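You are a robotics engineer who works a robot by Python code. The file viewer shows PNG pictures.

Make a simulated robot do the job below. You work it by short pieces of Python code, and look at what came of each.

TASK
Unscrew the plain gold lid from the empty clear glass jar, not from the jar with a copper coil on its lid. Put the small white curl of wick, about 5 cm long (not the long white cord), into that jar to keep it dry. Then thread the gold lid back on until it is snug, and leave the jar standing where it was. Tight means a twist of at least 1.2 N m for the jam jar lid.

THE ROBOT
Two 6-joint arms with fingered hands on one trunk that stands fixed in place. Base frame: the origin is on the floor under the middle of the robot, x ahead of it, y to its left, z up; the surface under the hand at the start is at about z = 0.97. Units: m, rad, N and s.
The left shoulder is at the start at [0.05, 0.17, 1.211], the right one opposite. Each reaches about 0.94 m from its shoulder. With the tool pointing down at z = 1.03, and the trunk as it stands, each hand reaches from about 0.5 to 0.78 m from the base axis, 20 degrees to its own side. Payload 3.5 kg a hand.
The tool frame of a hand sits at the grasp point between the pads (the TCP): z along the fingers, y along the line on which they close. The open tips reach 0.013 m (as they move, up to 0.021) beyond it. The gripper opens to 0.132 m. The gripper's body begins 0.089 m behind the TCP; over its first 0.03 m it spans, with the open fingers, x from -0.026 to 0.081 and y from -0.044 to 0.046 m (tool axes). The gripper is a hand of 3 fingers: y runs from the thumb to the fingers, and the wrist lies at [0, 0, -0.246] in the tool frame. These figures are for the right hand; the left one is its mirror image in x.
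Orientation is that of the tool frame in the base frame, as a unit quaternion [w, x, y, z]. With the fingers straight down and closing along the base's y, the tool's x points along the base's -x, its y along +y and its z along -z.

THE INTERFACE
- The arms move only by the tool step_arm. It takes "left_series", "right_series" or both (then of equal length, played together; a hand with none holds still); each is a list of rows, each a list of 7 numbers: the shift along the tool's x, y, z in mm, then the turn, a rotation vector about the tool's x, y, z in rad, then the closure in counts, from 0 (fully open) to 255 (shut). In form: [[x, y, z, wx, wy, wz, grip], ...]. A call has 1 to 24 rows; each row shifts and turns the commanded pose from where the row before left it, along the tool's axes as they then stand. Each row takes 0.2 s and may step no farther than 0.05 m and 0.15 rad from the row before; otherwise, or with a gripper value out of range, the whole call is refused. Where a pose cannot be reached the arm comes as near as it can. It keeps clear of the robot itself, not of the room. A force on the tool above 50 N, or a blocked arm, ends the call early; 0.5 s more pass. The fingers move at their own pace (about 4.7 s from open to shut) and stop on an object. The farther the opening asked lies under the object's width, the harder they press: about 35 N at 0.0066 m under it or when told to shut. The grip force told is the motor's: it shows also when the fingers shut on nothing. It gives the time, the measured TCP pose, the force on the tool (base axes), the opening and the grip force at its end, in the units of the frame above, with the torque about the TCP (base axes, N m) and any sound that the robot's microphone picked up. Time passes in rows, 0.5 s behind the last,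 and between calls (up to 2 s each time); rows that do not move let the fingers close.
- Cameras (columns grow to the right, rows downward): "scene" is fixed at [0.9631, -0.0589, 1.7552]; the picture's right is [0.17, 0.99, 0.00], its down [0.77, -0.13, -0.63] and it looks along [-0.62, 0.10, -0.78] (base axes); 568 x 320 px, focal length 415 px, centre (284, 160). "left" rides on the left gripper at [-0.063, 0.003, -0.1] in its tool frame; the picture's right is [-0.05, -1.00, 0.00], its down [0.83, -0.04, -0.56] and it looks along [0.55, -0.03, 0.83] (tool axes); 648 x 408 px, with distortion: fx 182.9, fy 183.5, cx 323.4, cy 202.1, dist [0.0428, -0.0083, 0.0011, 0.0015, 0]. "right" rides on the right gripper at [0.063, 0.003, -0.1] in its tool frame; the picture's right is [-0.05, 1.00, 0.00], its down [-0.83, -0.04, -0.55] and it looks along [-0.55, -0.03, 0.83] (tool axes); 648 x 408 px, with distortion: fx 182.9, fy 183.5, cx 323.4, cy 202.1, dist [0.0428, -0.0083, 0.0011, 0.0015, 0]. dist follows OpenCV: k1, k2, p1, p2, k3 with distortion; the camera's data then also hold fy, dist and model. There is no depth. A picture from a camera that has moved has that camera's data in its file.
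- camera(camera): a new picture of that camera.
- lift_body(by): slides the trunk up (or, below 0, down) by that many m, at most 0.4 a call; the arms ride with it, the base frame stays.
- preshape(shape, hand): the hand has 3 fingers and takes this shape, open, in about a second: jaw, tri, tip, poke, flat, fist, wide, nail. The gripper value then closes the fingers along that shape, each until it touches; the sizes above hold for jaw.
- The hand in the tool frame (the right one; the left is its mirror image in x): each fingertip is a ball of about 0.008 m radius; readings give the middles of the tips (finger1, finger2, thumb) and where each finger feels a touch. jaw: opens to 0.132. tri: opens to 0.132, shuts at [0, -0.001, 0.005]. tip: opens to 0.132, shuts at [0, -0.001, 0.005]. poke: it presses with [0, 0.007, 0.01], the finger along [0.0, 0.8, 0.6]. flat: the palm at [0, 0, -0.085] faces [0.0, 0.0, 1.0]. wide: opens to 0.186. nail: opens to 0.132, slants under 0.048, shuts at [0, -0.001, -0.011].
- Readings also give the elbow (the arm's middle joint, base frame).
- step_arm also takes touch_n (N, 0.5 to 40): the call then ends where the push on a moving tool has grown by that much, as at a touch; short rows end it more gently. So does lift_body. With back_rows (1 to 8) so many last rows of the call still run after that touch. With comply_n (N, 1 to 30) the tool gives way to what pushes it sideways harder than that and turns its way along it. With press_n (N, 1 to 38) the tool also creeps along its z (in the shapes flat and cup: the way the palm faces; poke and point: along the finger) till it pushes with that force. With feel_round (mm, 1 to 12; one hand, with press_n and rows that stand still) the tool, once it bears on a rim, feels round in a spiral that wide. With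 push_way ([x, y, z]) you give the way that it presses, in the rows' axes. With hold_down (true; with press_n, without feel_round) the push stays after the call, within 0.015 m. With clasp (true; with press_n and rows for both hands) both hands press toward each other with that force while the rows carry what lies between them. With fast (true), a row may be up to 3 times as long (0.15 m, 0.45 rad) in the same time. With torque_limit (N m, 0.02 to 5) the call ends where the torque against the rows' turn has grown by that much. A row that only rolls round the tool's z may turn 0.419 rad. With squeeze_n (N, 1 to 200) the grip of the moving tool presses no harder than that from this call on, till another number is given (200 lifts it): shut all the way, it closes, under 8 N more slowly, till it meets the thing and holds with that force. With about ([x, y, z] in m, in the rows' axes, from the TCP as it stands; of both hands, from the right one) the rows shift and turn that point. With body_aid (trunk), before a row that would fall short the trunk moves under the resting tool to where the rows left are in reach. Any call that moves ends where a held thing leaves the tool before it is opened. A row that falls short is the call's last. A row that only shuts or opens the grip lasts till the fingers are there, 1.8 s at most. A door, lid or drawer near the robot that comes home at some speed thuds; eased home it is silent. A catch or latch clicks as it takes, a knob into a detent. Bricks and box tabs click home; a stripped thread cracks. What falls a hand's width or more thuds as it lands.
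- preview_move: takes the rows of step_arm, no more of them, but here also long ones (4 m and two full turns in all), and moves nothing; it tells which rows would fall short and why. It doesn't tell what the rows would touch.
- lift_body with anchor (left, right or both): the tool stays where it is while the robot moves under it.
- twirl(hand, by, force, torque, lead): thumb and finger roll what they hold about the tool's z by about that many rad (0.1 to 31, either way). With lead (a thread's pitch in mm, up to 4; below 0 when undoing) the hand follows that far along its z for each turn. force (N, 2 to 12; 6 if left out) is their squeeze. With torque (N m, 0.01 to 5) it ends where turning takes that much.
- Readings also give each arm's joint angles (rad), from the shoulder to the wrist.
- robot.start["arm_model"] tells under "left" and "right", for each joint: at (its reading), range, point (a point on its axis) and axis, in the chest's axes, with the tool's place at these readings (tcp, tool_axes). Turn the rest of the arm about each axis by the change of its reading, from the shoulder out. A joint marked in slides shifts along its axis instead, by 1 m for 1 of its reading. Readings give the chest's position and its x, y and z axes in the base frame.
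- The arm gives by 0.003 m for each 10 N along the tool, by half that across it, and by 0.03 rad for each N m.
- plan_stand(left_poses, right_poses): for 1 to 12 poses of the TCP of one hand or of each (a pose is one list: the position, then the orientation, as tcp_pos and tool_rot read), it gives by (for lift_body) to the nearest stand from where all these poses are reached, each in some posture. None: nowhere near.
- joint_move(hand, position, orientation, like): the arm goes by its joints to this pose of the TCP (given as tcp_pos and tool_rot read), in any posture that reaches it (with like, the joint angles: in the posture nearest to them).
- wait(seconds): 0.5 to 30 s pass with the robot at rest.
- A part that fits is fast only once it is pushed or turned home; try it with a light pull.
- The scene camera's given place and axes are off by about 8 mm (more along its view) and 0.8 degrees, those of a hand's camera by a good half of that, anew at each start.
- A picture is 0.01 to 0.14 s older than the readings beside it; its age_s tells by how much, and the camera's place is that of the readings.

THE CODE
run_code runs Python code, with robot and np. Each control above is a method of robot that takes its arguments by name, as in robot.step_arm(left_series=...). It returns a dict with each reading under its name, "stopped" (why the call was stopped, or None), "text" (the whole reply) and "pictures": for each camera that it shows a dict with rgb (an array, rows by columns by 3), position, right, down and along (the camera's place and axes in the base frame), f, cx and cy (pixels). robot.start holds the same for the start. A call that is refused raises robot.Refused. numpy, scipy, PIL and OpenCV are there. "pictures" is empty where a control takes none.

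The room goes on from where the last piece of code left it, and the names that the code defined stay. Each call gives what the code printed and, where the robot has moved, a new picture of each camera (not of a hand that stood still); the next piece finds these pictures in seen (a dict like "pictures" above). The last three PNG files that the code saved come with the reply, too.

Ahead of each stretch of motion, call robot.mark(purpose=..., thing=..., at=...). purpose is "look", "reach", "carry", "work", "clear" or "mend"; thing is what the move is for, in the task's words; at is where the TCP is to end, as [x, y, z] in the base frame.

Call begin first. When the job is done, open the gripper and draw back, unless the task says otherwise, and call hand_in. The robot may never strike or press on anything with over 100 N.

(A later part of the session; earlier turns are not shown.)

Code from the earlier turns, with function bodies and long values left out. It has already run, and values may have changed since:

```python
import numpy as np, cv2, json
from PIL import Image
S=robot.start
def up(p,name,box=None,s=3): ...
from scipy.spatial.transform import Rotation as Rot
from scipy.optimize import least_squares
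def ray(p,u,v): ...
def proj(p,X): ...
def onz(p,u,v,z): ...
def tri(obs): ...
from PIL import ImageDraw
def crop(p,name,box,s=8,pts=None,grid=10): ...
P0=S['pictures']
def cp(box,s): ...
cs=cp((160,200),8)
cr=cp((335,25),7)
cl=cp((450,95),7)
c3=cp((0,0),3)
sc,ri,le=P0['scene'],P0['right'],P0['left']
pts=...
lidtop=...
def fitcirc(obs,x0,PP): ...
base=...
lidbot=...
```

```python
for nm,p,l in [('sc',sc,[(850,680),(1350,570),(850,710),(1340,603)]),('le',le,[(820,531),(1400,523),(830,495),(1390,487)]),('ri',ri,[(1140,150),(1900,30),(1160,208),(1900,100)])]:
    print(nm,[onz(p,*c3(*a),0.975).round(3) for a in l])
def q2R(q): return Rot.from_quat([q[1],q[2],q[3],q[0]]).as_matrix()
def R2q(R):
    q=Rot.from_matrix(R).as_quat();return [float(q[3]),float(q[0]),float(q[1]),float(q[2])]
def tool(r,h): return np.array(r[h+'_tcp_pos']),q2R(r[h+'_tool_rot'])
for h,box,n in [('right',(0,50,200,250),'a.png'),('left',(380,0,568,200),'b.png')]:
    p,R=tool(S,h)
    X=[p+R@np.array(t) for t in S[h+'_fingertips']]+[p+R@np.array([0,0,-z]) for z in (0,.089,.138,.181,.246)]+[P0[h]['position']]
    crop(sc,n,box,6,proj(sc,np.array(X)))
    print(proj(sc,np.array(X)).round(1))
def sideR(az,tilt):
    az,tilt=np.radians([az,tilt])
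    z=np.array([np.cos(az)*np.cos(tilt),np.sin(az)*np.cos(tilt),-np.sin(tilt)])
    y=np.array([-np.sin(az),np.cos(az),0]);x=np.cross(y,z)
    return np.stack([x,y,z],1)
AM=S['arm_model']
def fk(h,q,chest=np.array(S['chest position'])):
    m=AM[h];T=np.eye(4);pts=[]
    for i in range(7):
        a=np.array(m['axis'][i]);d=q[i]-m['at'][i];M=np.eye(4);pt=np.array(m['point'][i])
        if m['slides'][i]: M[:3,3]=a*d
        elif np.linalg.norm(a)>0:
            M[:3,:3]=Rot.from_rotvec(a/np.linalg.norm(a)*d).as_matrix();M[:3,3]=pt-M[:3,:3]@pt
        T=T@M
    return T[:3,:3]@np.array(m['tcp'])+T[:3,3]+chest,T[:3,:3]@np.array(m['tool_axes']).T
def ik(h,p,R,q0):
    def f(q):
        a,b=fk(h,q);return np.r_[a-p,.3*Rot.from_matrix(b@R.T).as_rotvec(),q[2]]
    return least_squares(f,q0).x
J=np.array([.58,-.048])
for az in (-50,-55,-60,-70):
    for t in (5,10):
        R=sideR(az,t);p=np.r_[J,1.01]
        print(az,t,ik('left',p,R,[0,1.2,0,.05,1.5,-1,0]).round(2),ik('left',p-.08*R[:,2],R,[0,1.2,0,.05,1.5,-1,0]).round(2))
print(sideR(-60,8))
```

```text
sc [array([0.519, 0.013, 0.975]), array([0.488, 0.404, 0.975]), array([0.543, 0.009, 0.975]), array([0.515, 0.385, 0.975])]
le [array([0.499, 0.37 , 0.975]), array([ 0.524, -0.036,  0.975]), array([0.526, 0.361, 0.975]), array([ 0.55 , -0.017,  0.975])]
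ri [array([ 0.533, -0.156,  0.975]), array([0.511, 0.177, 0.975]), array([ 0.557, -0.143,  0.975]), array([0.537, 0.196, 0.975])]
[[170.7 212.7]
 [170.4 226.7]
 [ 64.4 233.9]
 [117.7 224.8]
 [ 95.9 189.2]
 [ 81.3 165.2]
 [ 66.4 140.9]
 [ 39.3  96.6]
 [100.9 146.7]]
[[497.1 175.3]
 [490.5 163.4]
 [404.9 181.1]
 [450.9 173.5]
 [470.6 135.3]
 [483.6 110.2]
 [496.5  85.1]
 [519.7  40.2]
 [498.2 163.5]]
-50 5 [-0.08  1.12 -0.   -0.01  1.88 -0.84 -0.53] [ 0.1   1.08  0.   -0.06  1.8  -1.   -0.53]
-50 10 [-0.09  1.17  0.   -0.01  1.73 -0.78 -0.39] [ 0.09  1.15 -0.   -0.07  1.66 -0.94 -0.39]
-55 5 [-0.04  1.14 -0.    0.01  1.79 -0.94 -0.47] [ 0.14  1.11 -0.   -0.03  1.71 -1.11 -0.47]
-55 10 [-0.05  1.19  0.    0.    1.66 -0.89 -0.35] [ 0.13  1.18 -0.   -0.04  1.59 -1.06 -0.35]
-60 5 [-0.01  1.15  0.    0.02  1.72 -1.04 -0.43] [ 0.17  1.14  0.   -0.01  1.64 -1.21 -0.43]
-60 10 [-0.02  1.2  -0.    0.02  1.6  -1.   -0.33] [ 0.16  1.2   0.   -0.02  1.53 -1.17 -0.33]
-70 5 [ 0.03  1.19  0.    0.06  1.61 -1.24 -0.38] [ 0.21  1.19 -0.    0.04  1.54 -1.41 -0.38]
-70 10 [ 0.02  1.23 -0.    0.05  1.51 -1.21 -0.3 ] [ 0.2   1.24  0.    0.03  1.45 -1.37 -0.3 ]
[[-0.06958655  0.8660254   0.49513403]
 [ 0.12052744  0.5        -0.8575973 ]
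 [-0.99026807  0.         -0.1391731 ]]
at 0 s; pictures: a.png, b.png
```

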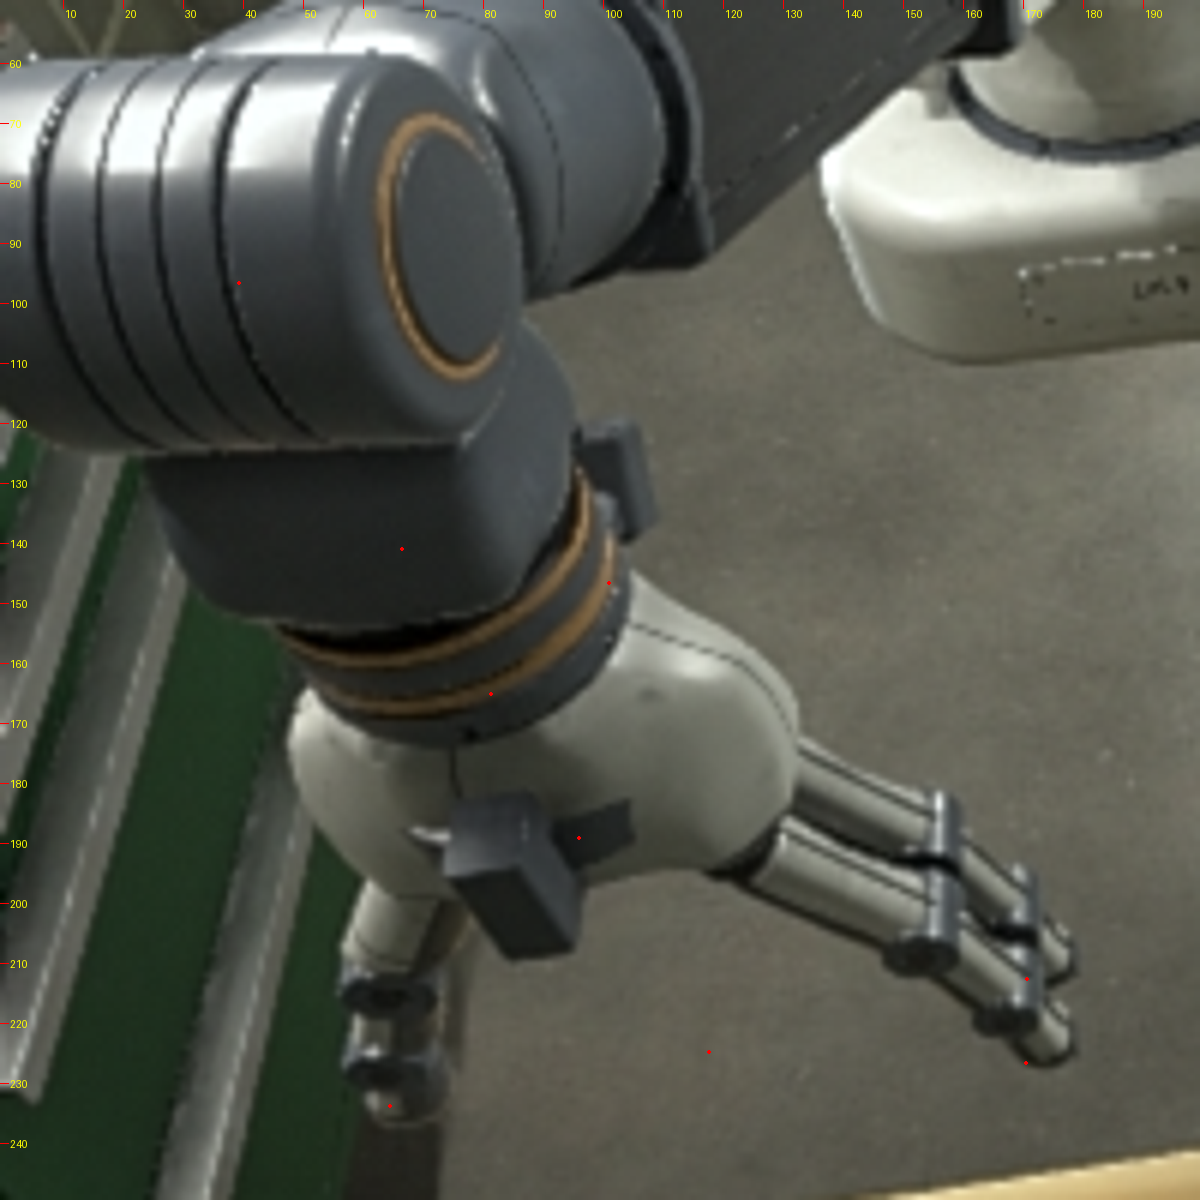

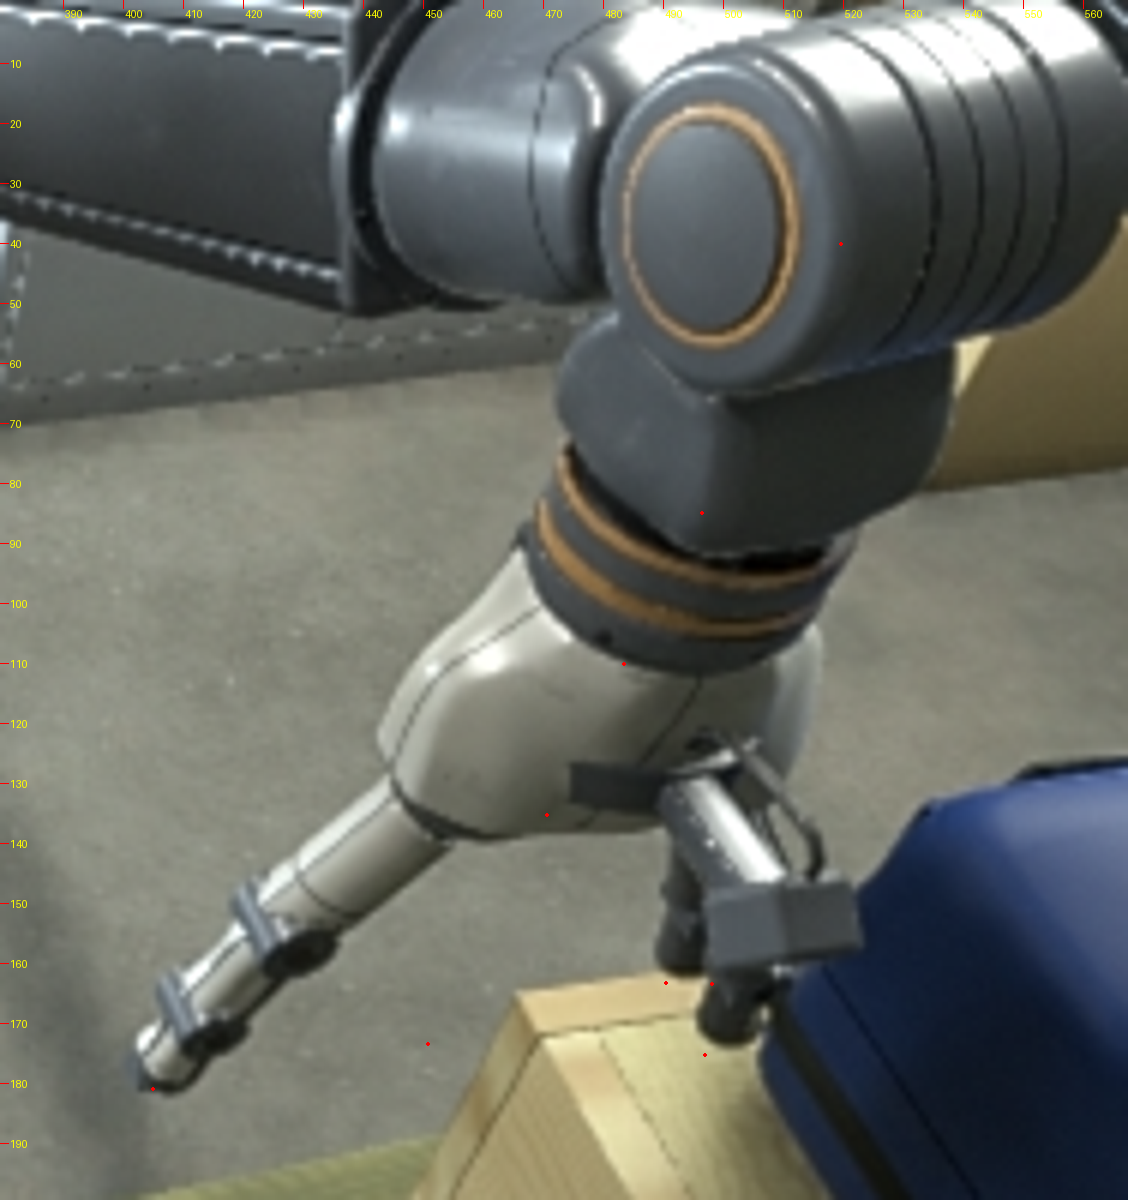

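```python
def downR(yaw):
    return Rot.from_euler('z',yaw).as_matrix()@np.diag([-1.,1,-1])
def yaw_of(R): return np.arctan2(-R[0,1],R[1,1])
def cnt(w): return float(np.clip(255*(1-w/0.132),0,255))
def rows_from(p,R,poses):
    rows=[]
    for p2,R2,g in poses:
        rows.append([*(R.T@(p2-p)*1000),*Rot.from_matrix(R.T@R2).as_rotvec(),g]);p,R=p2,R2
    return [[float(a) for a in r[:6]]+[int(round(r[6]))] for r in rows]
def slerp(R0,R1,s): return R0@Rot.from_rotvec(s*Rot.from_matrix(R0.T@R1).as_rotvec()).as_matrix()
def prof(n,k=3):
    w=np.array([min(1,(i+1)/k,(n-i)/k) for i in range(n)]);return np.cumsum(w)/w.sum()
def show(r,hs=('left','right')):
    print('t',r['time'],'stopped:',r['stopped'])
    for h in hs:
        p,R=tool(r,h)
        print(h,p,'z',R[:,2].round(3),'yaw',round(yaw_of(R),3),'F',r[h+'_contact_force'],'T',r[h+'_wrist_torque'],'w',r[h+'_gripper_width'],'gf',r[h+'_gripper_force'],'q',r[h+'_joint angles'])
RL=sideR(-65,8)
pL=np.r_[J,1.010]
pl0,Rl0=tool(S,'left');pr0,Rr0=tool(S,'right')
preL=pL-0.085*RL[:,2]
w0=pl0-.246*Rl0[:,2];w1=preL-.246*RL[:,2]
n=24;Lp=[];Rp=[];ql=S['left_joint angles'];qr=S['right_joint angles']
preR=np.r_[J+[0,-.02],1.16]
for s in prof(n):
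    R=slerp(Rl0,RL,s);w=w0+(w1-w0)*s+np.array([0.01,-.025,0])*np.sin(np.pi*s);p=w+.246*R[:,2]
    Lp.append((p,R,cnt(.12)));ql=ik('left',p,R,ql)
    p2=pr0+(preR-pr0)*s;R2=downR(-3.2*s);Rp.append((p2,R2,cnt(.11)));qr=ik('right',p2,R2,qr)
    print(round(s,2),p.round(3),w.round(3),(p+.075*R[:,1]).round(3),(p-.075*R[:,1]).round(3),ql.round(2),qr.round(2)[[5,6]])
Lr=rows_from(pl0,Rl0,Lp);Rr=rows_from(pr0,Rr0,Rp)
print(robot.preview_move(left_series=Lr,right_series=Rr)['text'])
```

```text
0.02 [0.619 0.262 1.227] [0.614 0.265 1.473] [0.62  0.337 1.226] [0.618 0.187 1.228] [ 0.17  2.   -0.    0.21  0.02 -1.98  1.4 ] [-2.01 -1.65]
0.05 [0.624 0.252 1.214] [0.61  0.262 1.46 ] [0.627 0.327 1.212] [0.621 0.177 1.217] [ 0.16  1.98  0.    0.2   0.05 -1.94  1.39] [-2.   -1.54]
0.09 [0.631 0.238 1.197] [0.603 0.257 1.441] [0.637 0.313 1.192] [0.624 0.164 1.202] [ 0.16  1.96  0.    0.18  0.1  -1.86  1.36] [-2.   -1.38]
0.14 [0.637 0.224 1.181] [0.597 0.253 1.421] [0.647 0.298 1.173] [0.627 0.15  1.188] [ 0.15  1.93 -0.    0.17  0.15 -1.79  1.34] [-2.   -1.22]
0.18 [0.643 0.209 1.165] [0.59  0.249 1.402] [0.656 0.282 1.156] [0.629 0.136 1.175] [ 0.15  1.91  0.    0.16  0.2  -1.71  1.3 ] [-1.99 -1.06]
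0.23 [0.647 0.195 1.151] [0.583 0.246 1.383] [0.665 0.267 1.14 ] [0.63  0.122 1.162] [ 0.14  1.88  0.    0.14  0.25 -1.64  1.26] [-1.99 -0.9 ]
0.27 [0.651 0.18  1.138] [0.576 0.242 1.364] [0.672 0.251 1.125] [0.63  0.109 1.151] [ 0.14  1.85 -0.    0.13  0.3  -1.57  1.22] [-1.99 -0.74]
0.32 [0.654 0.166 1.126] [0.569 0.24  1.344] [0.679 0.235 1.112] [0.629 0.096 1.14 ] [ 0.13  1.82 -0.    0.12  0.35 -1.5   1.17] [-1.98 -0.59]
0.36 [0.656 0.152 1.115] [0.562 0.237 1.325] [0.684 0.219 1.1  ] [0.627 0.084 1.129] [ 0.13  1.79 -0.    0.11  0.41 -1.43  1.11] [-1.98 -0.43]
0.41 [0.656 0.138 1.104] [0.554 0.235 1.306] [0.688 0.204 1.089] [0.624 0.072 1.12 ] [ 0.13  1.76  0.    0.1   0.47 -1.37  1.05] [-1.98 -0.27]
0.45 [0.656 0.125 1.095] [0.547 0.234 1.287] [0.691 0.189 1.079] [0.62  0.061 1.111] [ 0.13  1.72 -0.    0.09  0.54 -1.31  0.97] [-1.97 -0.11]
0.5 [0.654 0.112 1.086] [0.539 0.233 1.268] [0.693 0.174 1.07 ] [0.614 0.05  1.102] [ 0.13  1.69  0.    0.07  0.61 -1.25  0.89] [-1.97  0.05]
0.55 [0.65  0.1   1.078] [0.531 0.232 1.248] [0.693 0.16  1.062] [0.607 0.041 1.094] [ 0.13  1.65 -0.    0.07  0.69 -1.21  0.8 ] [-1.97  0.21]
0.59 [0.646 0.089 1.071] [0.523 0.232 1.229] [0.692 0.146 1.056] [0.599 0.032 1.087] [ 0.13  1.61 -0.    0.06  0.77 -1.16  0.7 ] [-1.96  0.37]
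0.64 [0.64  0.079 1.065] [0.514 0.232 1.21 ] [0.689 0.133 1.05 ] [0.59  0.024 1.079] [ 0.13  1.57 -0.    0.05  0.86 -1.13  0.6 ] [-1.96  0.53]
0.68 [0.632 0.069 1.058] [0.506 0.233 1.191] [0.685 0.121 1.044] [0.58  0.018 1.072] [ 0.14  1.53  0.    0.04  0.95 -1.11  0.48] [-1.95  0.69]
0.73 [0.624 0.061 1.053] [0.497 0.235 1.171] [0.679 0.11  1.04 ] [0.568 0.012 1.065] [ 0.14  1.48 -0.    0.03  1.05 -1.11  0.36] [-1.95  0.86]
0.77 [0.614 0.053 1.047] [0.488 0.237 1.152] [0.672 0.099 1.036] [0.556 0.007 1.058] [ 0.15  1.44  0.    0.03  1.14 -1.11  0.24] [-1.94  1.02]
0.82 [0.602 0.046 1.042] [0.479 0.239 1.133] [0.663 0.09  1.033] [0.542 0.003 1.051] [ 0.16  1.39 -0.    0.02  1.23 -1.12  0.11] [-1.94  1.18]
0.86 [0.59  0.04  1.037] [0.469 0.241 1.114] [0.652 0.081 1.03 ] [0.527 0.    1.044] [ 0.17  1.35  0.    0.02  1.32 -1.15 -0.01] [-1.93  1.34]
0.91 [0.576 0.036 1.032] [0.46  0.244 1.095] [0.64  0.073 1.027] [ 0.511 -0.002  1.037] [ 0.18  1.3   0.    0.01  1.4  -1.19 -0.13] [-1.93  1.5 ]
0.95 [0.561 0.031 1.027] [0.451 0.246 1.075] [0.627 0.066 1.024] [ 0.494 -0.003  1.03 ] [ 0.19  1.25 -0.    0.01  1.47 -1.24 -0.24] [-1.92  1.66]
0.98 [0.55  0.029 1.024] [0.445 0.248 1.062] [0.617 0.062 1.023] [ 0.482 -0.003  1.024] [ 0.2   1.22 -0.    0.01  1.5  -1.28 -0.31] [-1.92  1.77]
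1.0 [0.544 0.028 1.022] [0.441 0.249 1.056] [0.612 0.06  1.022] [ 0.476 -0.003  1.022] [ 0.2   1.2  -0.    0.01  1.52 -1.3  -0.35] [-1.92  1.82]
every row is in reach
left fingertips at the last pose, as now bent (base frame): [[0.613, 0.053, 1.034], [0.611, 0.056, 1.01], [0.476, -0.008, 1.022]]
right fingertips at the last pose, as now bent (base frame): [[0.586, -0.143, 1.157], [0.562, -0.142, 1.157], [0.583, 0.006, 1.158]]
at 0 s; pictures: scene
```

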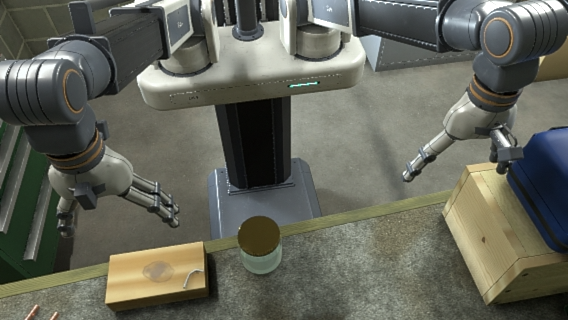

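```python
preL=pL-0.09*RL[:,2];w1=preL-.246*RL[:,2]
Lp=[]
for s in prof(n):
    R=slerp(Rl0,RL,s);w=w0+(w1-w0)*s+np.array([0.008,-.03*(1-s),0])*np.sin(np.pi*s);p=w+.246*R[:,2]
    Lp.append((p,R,cnt(.12)))
print(min(np.linalg.norm((p-.07*R[:,1]+.005*R[:,2])[:2]-J) for p,R,g in Lp))
Lr=rows_from(pl0,Rl0,Lp)
robot.mark(purpose='reach',thing='glass jar and its gold lid',at=[float(a) for a in preL])
r=robot.step_arm(left_series=Lr,right_series=Rr);print(r['text'])
r1=r
```

```text
0.0727198651449098
time: 6.0
left_tcp_pos: [0.5401, 0.032, 1.0235]
left_tool_rot: [0.552, 0.404, 0.639, -0.352]
left_contact_force: [0.4, 0.5, 0.3]
left_wrist_torque: [0.02, 0.03, 0.01]
left_gripper_width: 0.1194
left_gripper_force: 0.1
left_shape: jaw
left_fingertips: [[-0.0122, 0.0666, 0.0058], [0.0119, 0.0669, 0.0061], [0.0002, -0.0692, 0.0039]]
left_joint angles: [0.213, 1.203, 0.0, 0.003, 1.517, -1.311, -0.342]
left_elbow: [0.3463, 0.233, 1.0951]
right_tcp_pos: [0.5797, -0.0673, 1.1601]
right_tool_rot: [0.002, 1.0, -0.027, -0.001]
right_contact_force: [-0.1, 0.9, 0.4]
right_wrist_torque: [-0.04, -0.02, -0.02]
right_gripper_width: 0.1091
right_gripper_force: 0.2
right_shape: jaw
right_fingertips: [[0.0122, 0.0615, 0.0058], [-0.0113, 0.0627, 0.0064], [0.0, -0.064, 0.0034]]
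right_joint angles: [-0.19, 1.923, 0.0, 0.154, -0.002, -1.925, 1.817]
right_elbow: [0.4894, -0.0874, 1.3747]
left joints allow a turn about the tool's z of: [2.618, -3.316]
right joints allow a turn about the tool's z of: [1.047, -4.712]
trunk travel left (down, up): [-0.696, 0.014]
chest position: [0.0022, 0.0005, 1.2099]
chest axes: [[1.0, 0.0, -0.0008], [0.0, 1.0, -0.0002], [0.0008, 0.0002, 1.0]]
at 6 s; pictures: scene, right, left
```

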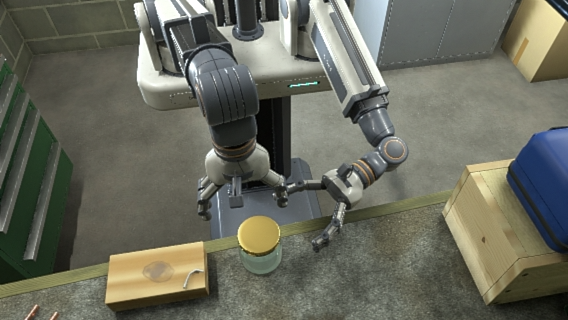

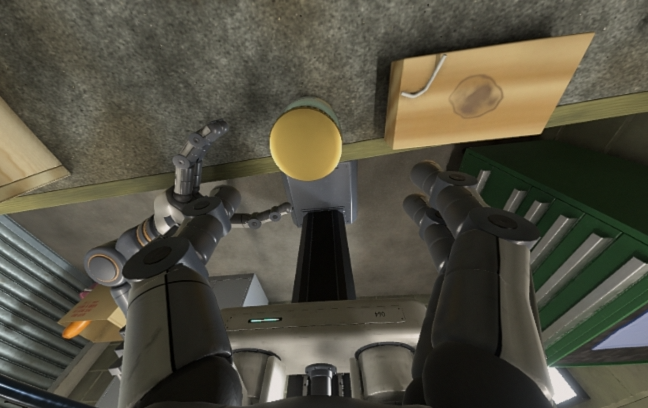

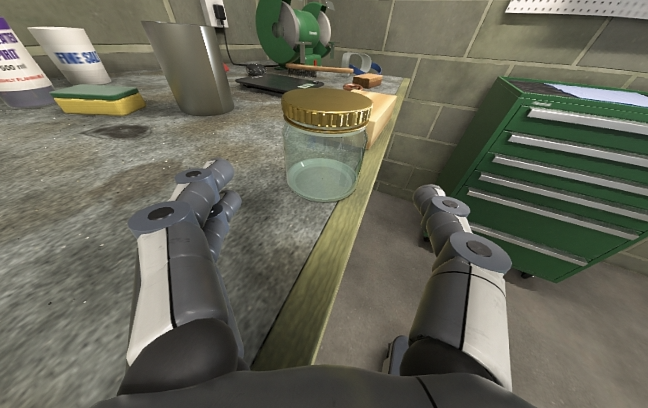

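```python
P1=dict(seen)
for k in ('left','right'): print({a:b for a,b in P1[k].items() if a!='rgb'})
crop(P1['right'],'a.png',(255,85,360,190),10)
crop(P1['left'],'b.png',(265,75,390,215),8)
crop(P1['right'],'c.png',(375,25,605,160),7)
```

```text
{'position': array([0.5047, 0.1181, 1.0989]), 'right': array([-0.9005, -0.4313,  0.0557]), 'down': array([-0.3259,  0.5843, -0.7432]), 'along': array([ 0.2881, -0.6874, -0.6667]), 'f': 182.9, 'cx': 323.4, 'cy': 202.1, 'fy': 183.5, 'dist': array([ 0.0428, -0.0083,  0.0011,  0.0015,  0.    ]), 'model': 'radial', 'age_s': 0.029}
{'position': array([ 0.6418, -0.0747,  1.2612]), 'right': array([-0.1092, -0.994 ,  0.0032]), 'down': array([-0.825 ,  0.0924,  0.5574]), 'along': array([-0.5544,  0.0583, -0.8302]), 'f': 182.9, 'cx': 323.4, 'cy': 202.1, 'fy': 183.5, 'dist': array([ 0.0428, -0.0083,  0.0011,  0.0015,  0.    ]), 'model': 'radial', 'age_s': 0.033}
at 6 s; pictures: a.png, b.png, c.png
```

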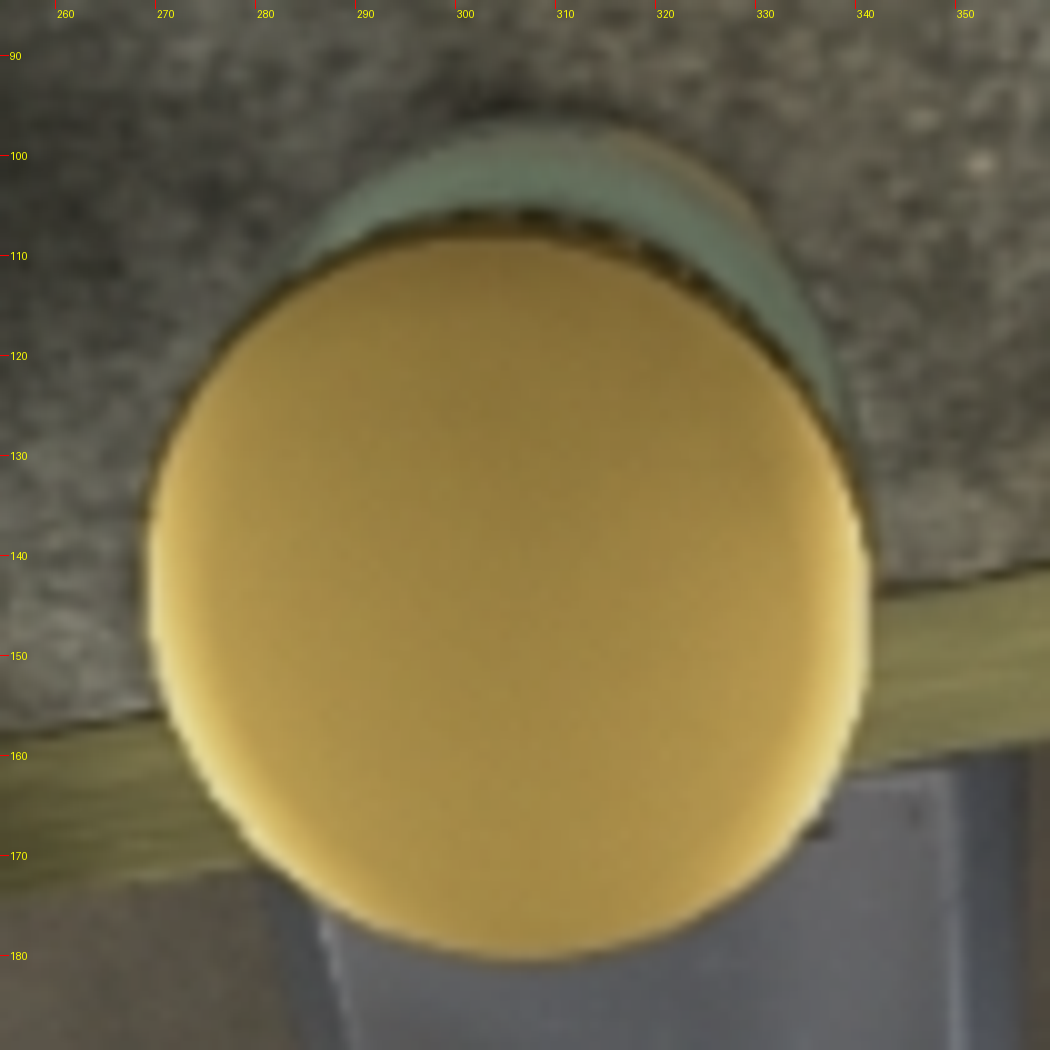

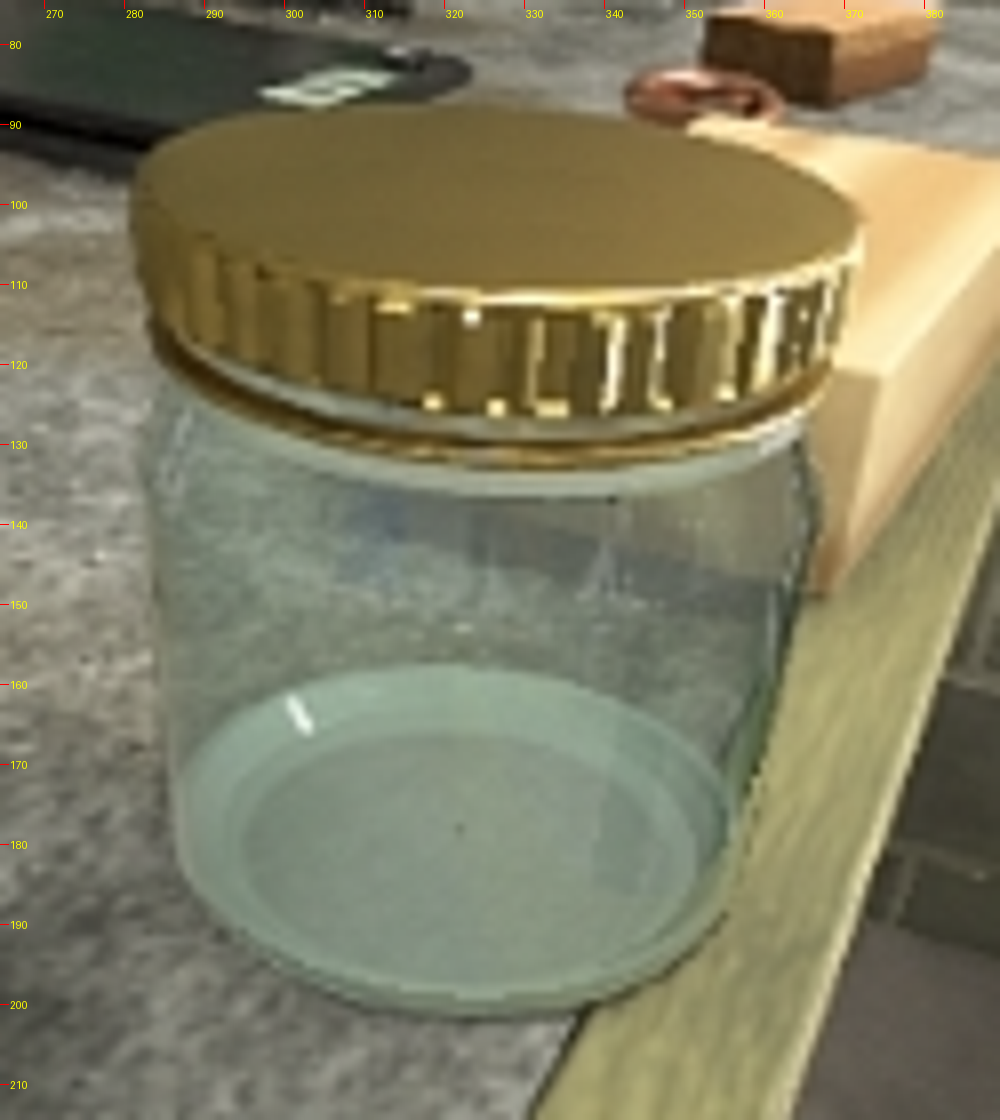

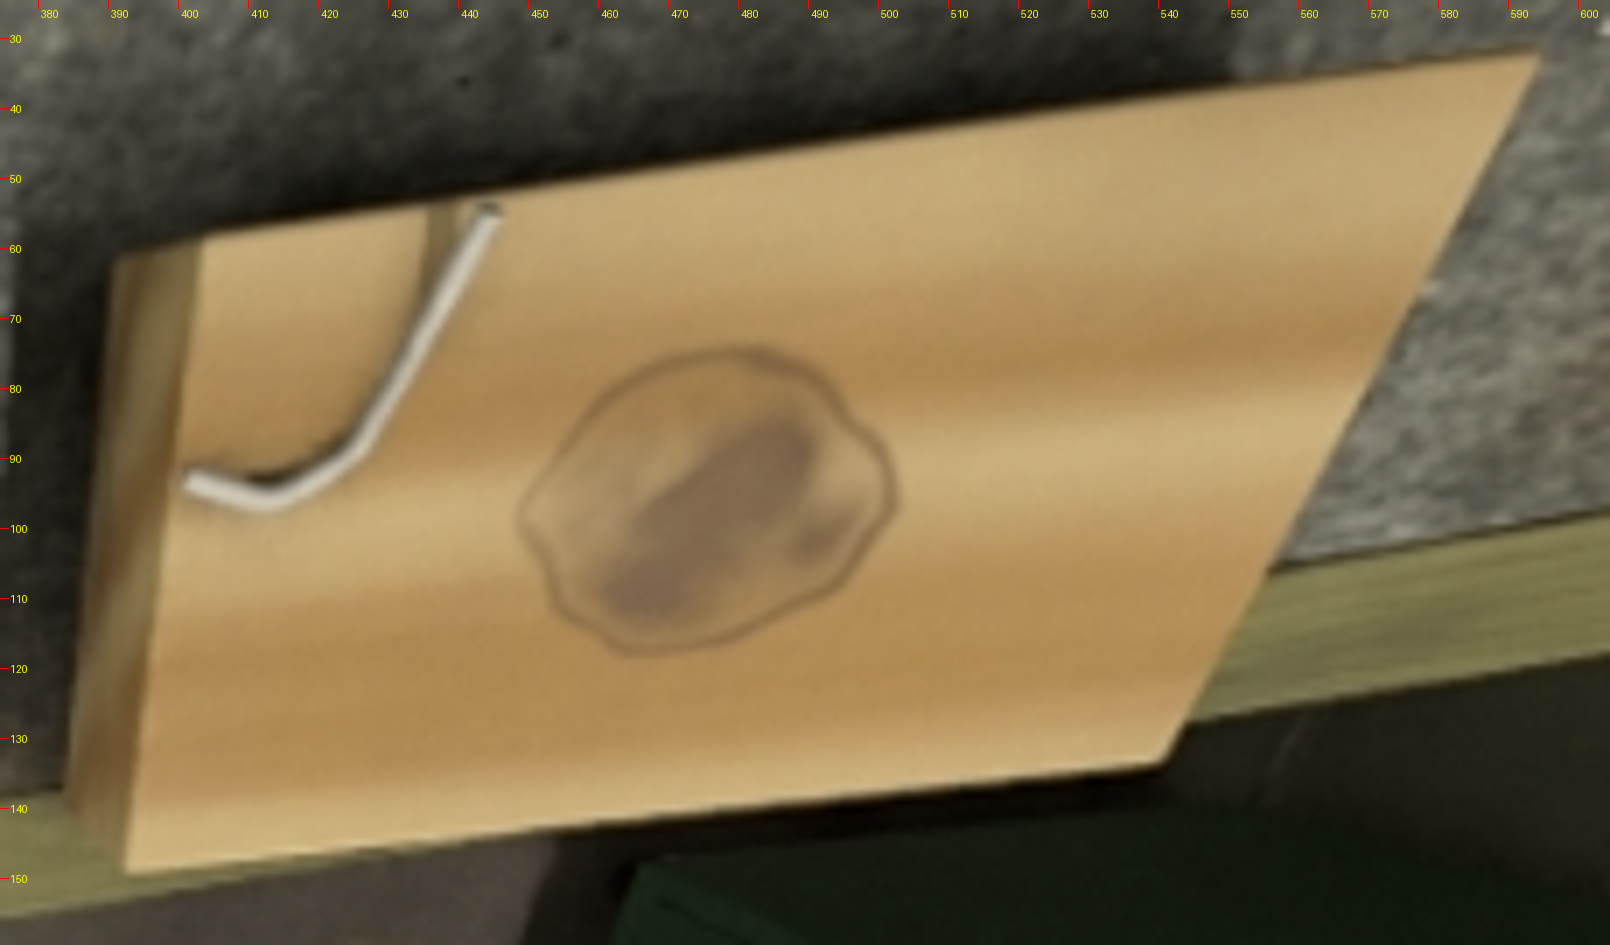

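```python
ca=cp((255,85),10);cb=cp((265,75),8);cc=cp((375,25),7)
V={'s0':('scene',sc),'r0':('right',ri),'l0':('left',le),'r1':('right',P1['right']),'l1':('left',P1['left'])}
nm={id(sc):'s0',id(ri):'r0',id(le):'l0'}
OB={k:[(nm[id(p)],u,v) for p,u,v in o] for k,o in pts.items() if not k.startswith('crate')}
for k,a in dict(nl=(123,874),fl=(204,238),flb=(111,260),A=(184,482),B=(492,210),bend=(268,502),nr=(1165,764),fr=(1544,51)).items(): OB[k].append(('r1',*cc(*a)))
OB['nl'].append(('l1',*cb(878,375)))
OB['nlb']=[('l1',*cb(829,594)),('r1',*cc(62,808))]
OB['dot']=[('l1',*cb(460,828)),('l0',*cl(263,373))]
key={'scene':'s0','right':'r0','left':'l0'}
CI={'top':[(key[k],*a) for k,l in lidtop.items() for a in l]+[('r1',*ca(*a)) for a in [(490,237),(330,278),(210,385),(148,560),(175,730),(280,880),(400,942),(540,962),(700,918),(820,805),(871,630),(840,470),(760,345),(630,260)]]+[('l1',*cb(*a)) for a in [(128,195),(180,135),(290,108),(430,102),(600,117),(750,152),(835,190),(862,225),(780,275),(600,300),(400,291),(250,262)]],
'base':[(key[k],*a) for k,l in base.items() for a in l]+[('l1',*cb(*a)) for a in [(190,900),(270,968),(380,1008),(490,1019),(600,1003),(690,955)]]+[('r1',*ca(*a)) for a in [(400,160),(470,125),(550,115),(640,128),(720,175)]]}
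CAL={k:np.zeros(6) for k in ('scene','right','left')}
def cor(name,p,c=None):
    c=CAL[name] if c is None else c
    M=np.stack([p['right'],p['down'],p['along']],1);U,_,Vt=np.linalg.svd(M);M=U@Vt
    M2=M@Rot.from_rotvec(c[3:]).as_matrix()
    q=dict(p);q.update(position=np.array(p['position'])+M@c[:3],right=M2[:,0],down=M2[:,1],along=M2[:,2]);return q
def ortho(p,x0,y0,z,n=61,d=.0012):
    g=(np.arange(n)-n//2)*d;X,Y=np.meshgrid(x0+g,y0+g,indexing='ij')
    uv=proj(p,np.stack([X.ravel(),Y.ravel(),np.full(n*n,z)],1)).astype(np.float32).reshape(n,n,2)
    h,w=p['rgb'].shape[:2]
    if uv.min()<0 or uv[...,0].max()>w-1 or uv[...,1].max()>h-1 or (np.array([x0,y0,z])-p['position'])@p['along']<.02: return None
    im=cv2.remap(p['rgb'].mean(2).astype(np.float32),uv[...,0],uv[...,1],cv2.INTER_CUBIC)
    return cv2.GaussianBlur(im,(0,0),1)-cv2.GaussianBlur(im,(0,0),5)
def texmatch(z,ref,others,xs,ys,th=.55):
    out={}
    C={k:cor(*V[k]) for k in V}
    for x in xs:
        for y in ys:
            a=ortho(C[ref],x,y,z,35)
            if a is None: continue
            o=[(ref,*proj(C[ref],[x,y,z])[0])]
            for k in others:
                b=ortho(C[k],x,y,z,63)
                if b is None: continue
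                m=cv2.matchTemplate(b,a,cv2.TM_CCOEFF_NORMED);i,j=np.unravel_index(m.argmax(),m.shape)
                if m.max()>th and 0<i<28 and 0<j<28:
                    di=.5*(m[i-1,j]-m[i+1,j])/(m[i-1,j]-2*m[i,j]+m[i+1,j]);dj=.5*(m[i,j-1]-m[i,j+1])/(m[i,j-1]-2*m[i,j]+m[i,j+1])
                    o.append((k,*proj(C[k],[x+(i+di-14)*.0012,y+(j+dj-14)*.0012,z])[0]))
            if len(o)>1: out[(ref,round(x,3),round(y,3))]=o
    return out
def bundle(TX,z0=.975):
    names=list(OB);cn=list(CI)
    C0={k:cor(*V[k]) for k in V}
    x0=np.r_[CAL['scene'],CAL['right'],CAL['left'],z0,np.concatenate([tri([(C0[k],u,v) for k,u,v in OB[n]])[0] for n in names]),np.concatenate([CI0[c] for c in cn])]
    I=lambda p:{**p,'position':np.zeros(3),'right':np.eye(3)[0],'down':np.eye(3)[1],'along':np.eye(3)[2]}
    loc=lambda l:[(k,ray(I(V[k][1]),u,v)[1]) for k,u,v in l]
    ob=[loc(OB[n]) for n in names];ci=[loc(CI[c]) for c in cn];tx=[loc(o) for o in TX.values()]
    def f(x):
        cal={'scene':x[:6],'right':x[6:12],'left':x[12:18]};z=x[18]
        C={}
        for k in V:
            q=cor(*V[k],cal[V[k][0]]);C[k]=(q['position'],np.stack([q['right'],q['down'],q['along']],1),q['f'])
        r=[x[:6]/np.r_[.005,.005,.009,[.009]*3],x[6:12]/np.r_[.003,.003,.005,[.005]*3],x[12:18]/np.r_[.003,.003,.005,[.005]*3]]
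        def e(k,d,X):
            o,M,ff=C[k];c=(X-o)@M;return (c[:2]/c[2]-d[:2]/d[2])*ff
        def hit(k,d,z):
            o,M,ff=C[k];w=M@d;return o+w*(z-o[2])/w[2]
        for i,o in enumerate(ob):
            for k,d in o: r.append(e(k,d,x[19+3*i:22+3*i])/.6)
        for o in tx:
            X=np.mean([hit(k,d,z) for k,d in o],0)
            for k,d in o: r.append(e(k,d,X)/.6)
        b=19+3*len(ob)
        for i,o in enumerate(ci):
            c=x[b+4*i:b+4*i+4]
            for k,d in o:
                X=hit(k,d,c[2]);n_=(X-c[:3])/np.linalg.norm(X-c[:3]);Y=c[:3]+n_*c[3]
                e0=e(k,d,Y);t=e(k,d,Y+1e-4*np.array([-n_[1],n_[0],0]))-e0;t/=np.linalg.norm(t)
                r.append([(e0[0]*t[1]-e0[1]*t[0])/.8])
        return np.concatenate(r)
    s=least_squares(f,x0,loss='soft_l1',x_scale=.003,max_nfev=15);x=s.x
    CAL.update(scene=x[:6],right=x[6:12],left=x[12:18])
    print('rms',np.sqrt(np.mean(s.fun**2)),'z',x[18].round(4));print({k:v.round(4) for k,v in CAL.items()})
    res={n:x[19+3*i:22+3*i] for i,n in enumerate(names)};b=19+3*len(ob)
    res.update({c:x[b+4*i:b+4*i+4] for i,c in enumerate(cn)})
    for k,v in res.items(): print(k,v.round(4))
    res['z']=x[18];return res
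CI0={'top':[.58,-.048,1.06,.039],'base':[.58,-.048,.975,.04]}
B=bundle({})
TX=texmatch(.975,'r0',['r1','l0','l1','s0'],np.arange(.58,.8,.045),np.arange(-.45,.3,.05))
print(len(TX),{k:sum(any(a[0]==k for a in o) for o in TX.values()) for k in V})
B=bundle(TX)
```

```text
rms 0.40807167890320306 z 0.9645
{'scene': array([-0.0014,  0.002 , -0.0011, -0.0049, -0.0036,  0.0108]), 'right': array([-0.0001, -0.0008, -0.0004, -0.0035,  0.0026, -0.0029]), 'left': array([-0.0011, -0.0017, -0.001 , -0.0009,  0.0009,  0.0006])}
nl [ 0.5525 -0.1597  1.0149]
fl [ 0.6474 -0.1601  1.0148]
flb [ 0.6475 -0.1598  0.9722]
A [ 0.617  -0.1607  1.0174]
B [ 0.6454 -0.1968  1.0238]
bend [ 0.6127 -0.1738  1.0203]
nr [ 0.5514 -0.3384  1.0161]
fr [ 0.6462 -0.3393  1.0152]
nlb [ 0.5532 -0.1587  0.9741]
dot [ 0.5801 -0.0488  0.9752]
top [ 0.5804 -0.049   1.0601  0.0397]
base [ 0.5809 -0.0493  0.9747  0.0423]
32 {'s0': 19, 'r0': 32, 'l0': 24, 'r1': 14, 'l1': 10}
rms 0.8498196627497774 z 0.9717
{'scene': array([-0.0004,  0.0018, -0.0005, -0.0045, -0.0056,  0.0088]), 'right': array([-0.0001, -0.001 , -0.0007, -0.0059,  0.0041, -0.0051]), 'left': array([-0.0006, -0.0019, -0.0032, -0.0037, -0.0012, -0.0001])}
nl [ 0.5526 -0.1599  1.0153]
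fl [ 0.6475 -0.1599  1.0157]
flb [ 0.6474 -0.1596  0.973 ]
A [ 0.6171 -0.1606  1.0183]
B [ 0.6455 -0.1966  1.0247]
bend [ 0.6128 -0.1737  1.0211]
nr [ 0.5521 -0.3381  1.017 ]
fr [ 0.6467 -0.3389  1.0157]
nlb [ 0.5529 -0.1591  0.9739]
dot [ 0.5802 -0.0493  0.9749]
top [ 0.5803 -0.0493  1.0608  0.0397]
base [ 0.5808 -0.0493  0.9741  0.042 ]
at 6 s; pictures: none, as the robot has not moved
```

```python
J=np.array([.5804,-.0493])
def oncyl(p,u,v,c,rad):
    o,d=ray(p,u,v);a=d[:2]@d[:2];b=2*d[:2]@(o[:2]-c);k=(o[:2]-c)@(o[:2]-c)-rad**2
    D=b*b-4*a*k
    t=(-b-np.sqrt(max(D,0)))/(2*a);X=o+t*d;return X,np.linalg.norm(X[:2]-c)
l1=cor(*V['l1'])
for n_,a,rad in [('top',(520,298),.04),('knurl bot',(520,418),.04),('bead top',(520,442),.04),('bead bot',(520,468),.04),('neck',(520,495),.038),('shoulder L',(140,470),0),('shoulder R',(820,505),0),('wall L',(160,660),0),('wall R',(775,700),0),('base',(490,1019),.040)]:
    print(n_,oncyl(l1,*cb(*a),J,rad))
pl,Rl=tool(r,'left')
print([proj(cor(*V['r1']),pl+Rl@np.array(t)).round(1) for t in r['left_fingertips']])
crop(P1['right'],'a.png',(150,100,310,240),7,np.concatenate([proj(cor(*V['r1']),pl+Rl@np.array(t)) for t in r['left_fingertips']]))
```

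```text
top (array([ 0.56159241, -0.01399739,  1.06098025]), np.float64(0.039999999999999994))
knurl bot (array([ 0.56084554, -0.01440554,  1.05032472]), np.float64(0.04000000000000004))
bead top (array([ 0.56068725, -0.01449472,  1.0480455 ]), np.float64(0.03999999999999997))
bead bot (array([ 0.56051218, -0.01459446,  1.04551616]), np.float64(0.03999999999999996))
neck (array([ 0.56109667, -0.01656804,  1.04199172]), np.float64(0.03800000000000007))
shoulder L (array([ 0.61385816, -0.02387566,  1.03032855]), np.float64(0.04202196426249922))
shoulder R (array([ 0.53869589, -0.05726205,  1.03150213]), np.float64(0.042457357607877236))
wall L (array([ 0.61377346, -0.02397779,  1.00517241]), np.float64(0.04189275164329802))
wall R (array([ 0.53888887, -0.05727018,  1.00506506]), np.float64(0.04226934840666513))
base (array([ 0.55901162, -0.01549857,  0.97199211]), np.float64(0.039999999999999966))
[array([[216.7, 130. ]]), array([[223.8, 126.7]]), array([[287.5, 206.6]])]
at 6 s; pictures: a.png
```

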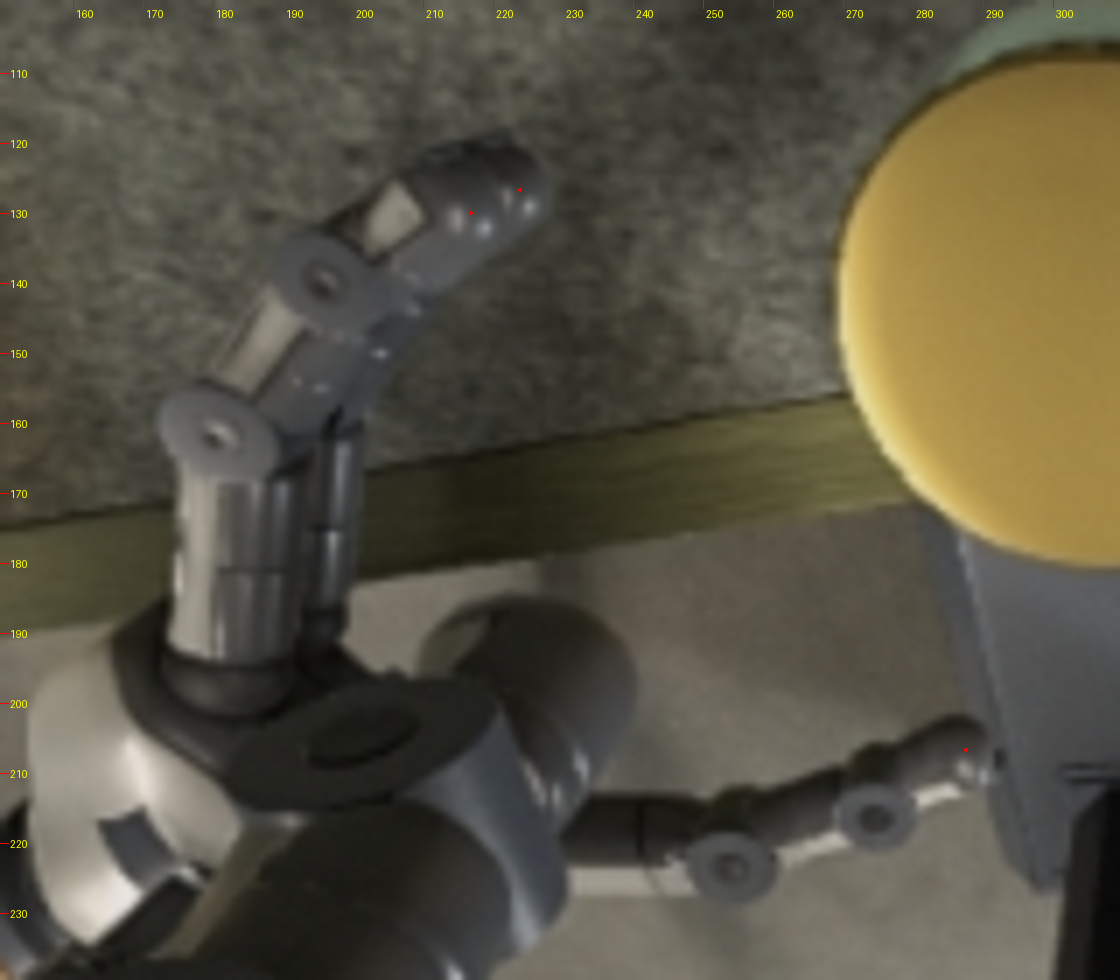

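```python
def ontool(p,u,v,pl,Rl,x):
    o,d=ray(p,u,v);o=Rl.T@(o-pl);d=Rl.T@d;return o+d*(x-o[0])/d[0]
r1c=cor(*V['r1']);cd=cp((150,100),7)
for n_,a,x in [('pip',(218,432),-.025),('dip',(323,283),-.024),('mcp',(238,680),-.012),('tpip',(732,867),-.013),('tdip',(875,817),-.012)]:
    print(n_,ontool(r1c,*cd(*a),pl,Rl,x).round(4))
crop(P1['scene'],'a.png',(180,120,420,290),6,proj(cor('scene',P1['scene']),np.array([P1['left']['position'],P1['right']['position'],pl])))
```

```text
pip [-0.025   0.0621 -0.0477]
dip [-0.024   0.0698 -0.0159]
mcp [-0.012  0.029 -0.093]
tpip [-0.013  -0.0577 -0.05  ]
tdip [-0.012  -0.066  -0.0176]
at 6 s; pictures: a.png
```

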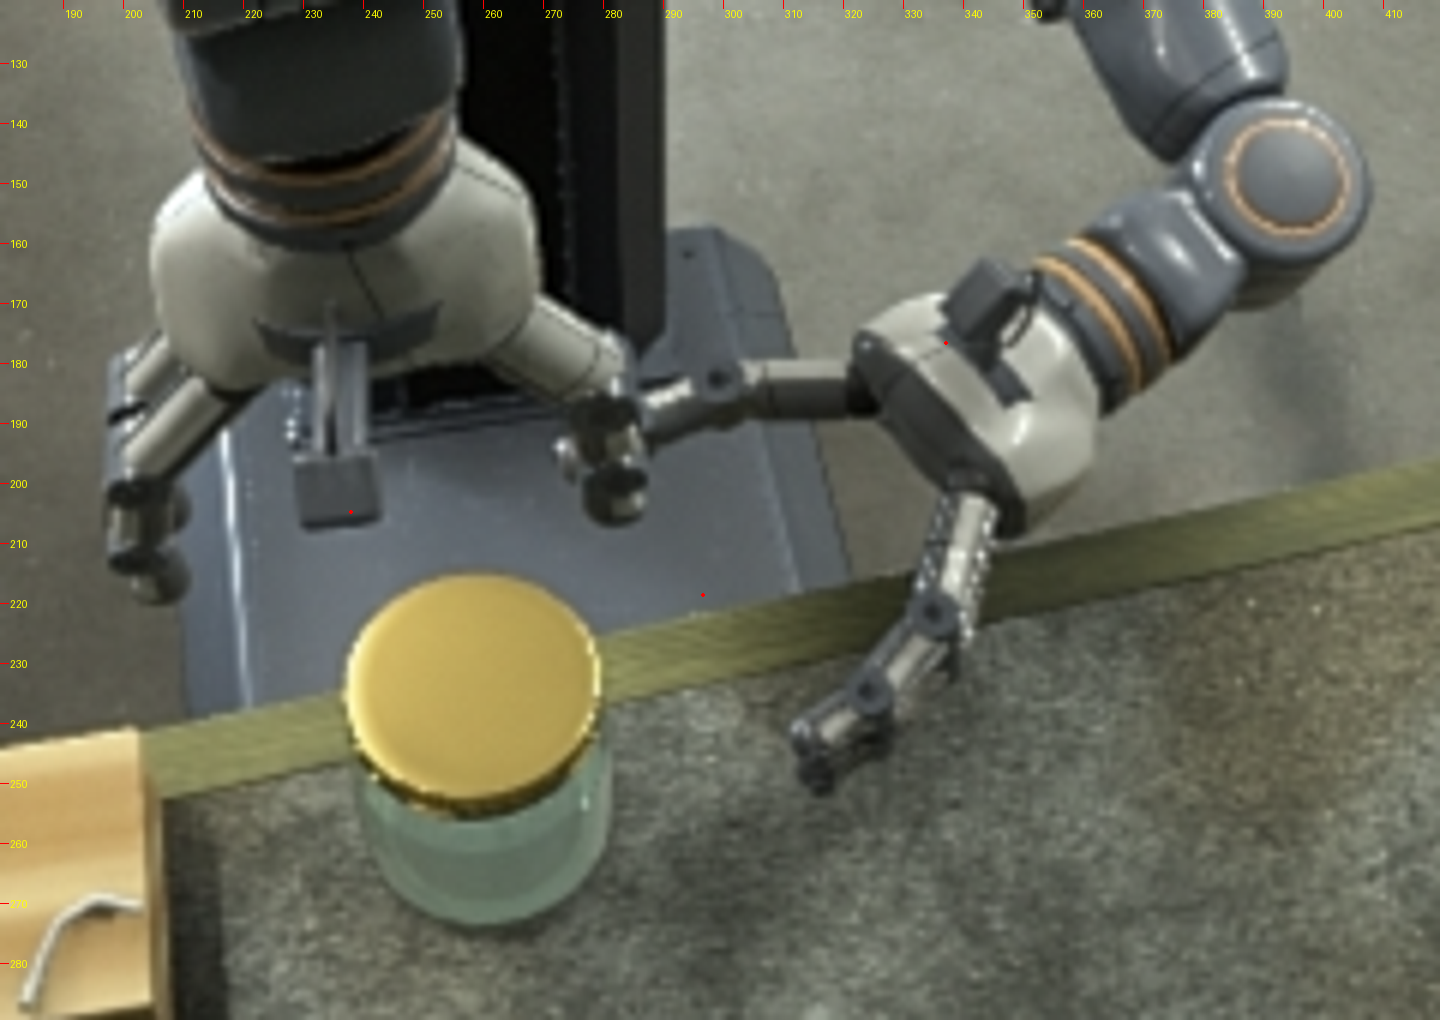

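```python
def line(r,h,p1,R1,g,n,k=3):
    p0,R0=tool(r,h);return [(p0+(np.array(p1)-p0)*s,slerp(R0,R1,s),g) for s in prof(n,k)]
def rows(r,h,poses): return rows_from(*tool(r,h),poses)
pL=np.r_[J,1.005]-.001*RL[:,2]+.001*RL[:,1]
YAW0=-4.18
RG=downR(YAW0);pR=np.r_[J,1.0598]+.0003*RG[:,1]
n=12
Lp=line(r,'left',pL,RL,cnt(.12),n)
p0,R0=tool(r,'right');Rp=[]
for s in prof(n):
    s2=min(1,s*1.5);s2=1-(1-s2)**1.3
    p=p0+(pR-p0)*np.array([s2,s2,s]);Rp.append((p,slerp(R0,RG,s),cnt(.11)))
Lr=rows(r,'left',Lp);Rr=rows(r,'right',Rp)
t=robot.preview_move(left_series=Lr,right_series=Rr)['text'];print(t)
if t.startswith('every row'):
    robot.mark(purpose='reach',thing='glass jar and its gold lid',at=[float(a) for a in pR])
    r=robot.step_arm(left_series=Lr,right_series=Rr);show(r);print(pL,pR)
```

```text
every row is in reach
left fingertips at the last pose, as now bent (base frame): [[0.645, -0.026, 1.017], [0.644, -0.023, 0.993], [0.52, -0.08, 1.005]]
right fingertips at the last pose, as now bent (base frame): [[0.532, -0.092, 1.056], [0.52, -0.071, 1.056], [0.635, -0.018, 1.058]]
t 8.7 stopped: None
left [ 0.581  -0.0482  1.0069] z [ 0.421 -0.896 -0.139] yaw -1.132 F [-0.4, 0.4, 0.5] T [0.0, -0.02, -0.03] w 0.1194 gf 0.0 q [0.009, 1.192, 0.0, 0.04, 1.599, -1.122, -0.358]
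right [ 0.5785 -0.0484  1.0622] z [ 0.001  0.006 -1.   ] yaw 2.102 F [-0.2, -0.5, 0.3] T [0.03, 0.0, 0.0] w 0.1091 gf 0.0 q [-0.222, 1.752, 0.0, 0.129, 0.003, -1.747, 2.833]
[ 0.5808878  -0.04797989  1.00513917] [ 0.58014152 -0.04945228  1.0598    ]
at 9 s; pictures: scene, right, left
```

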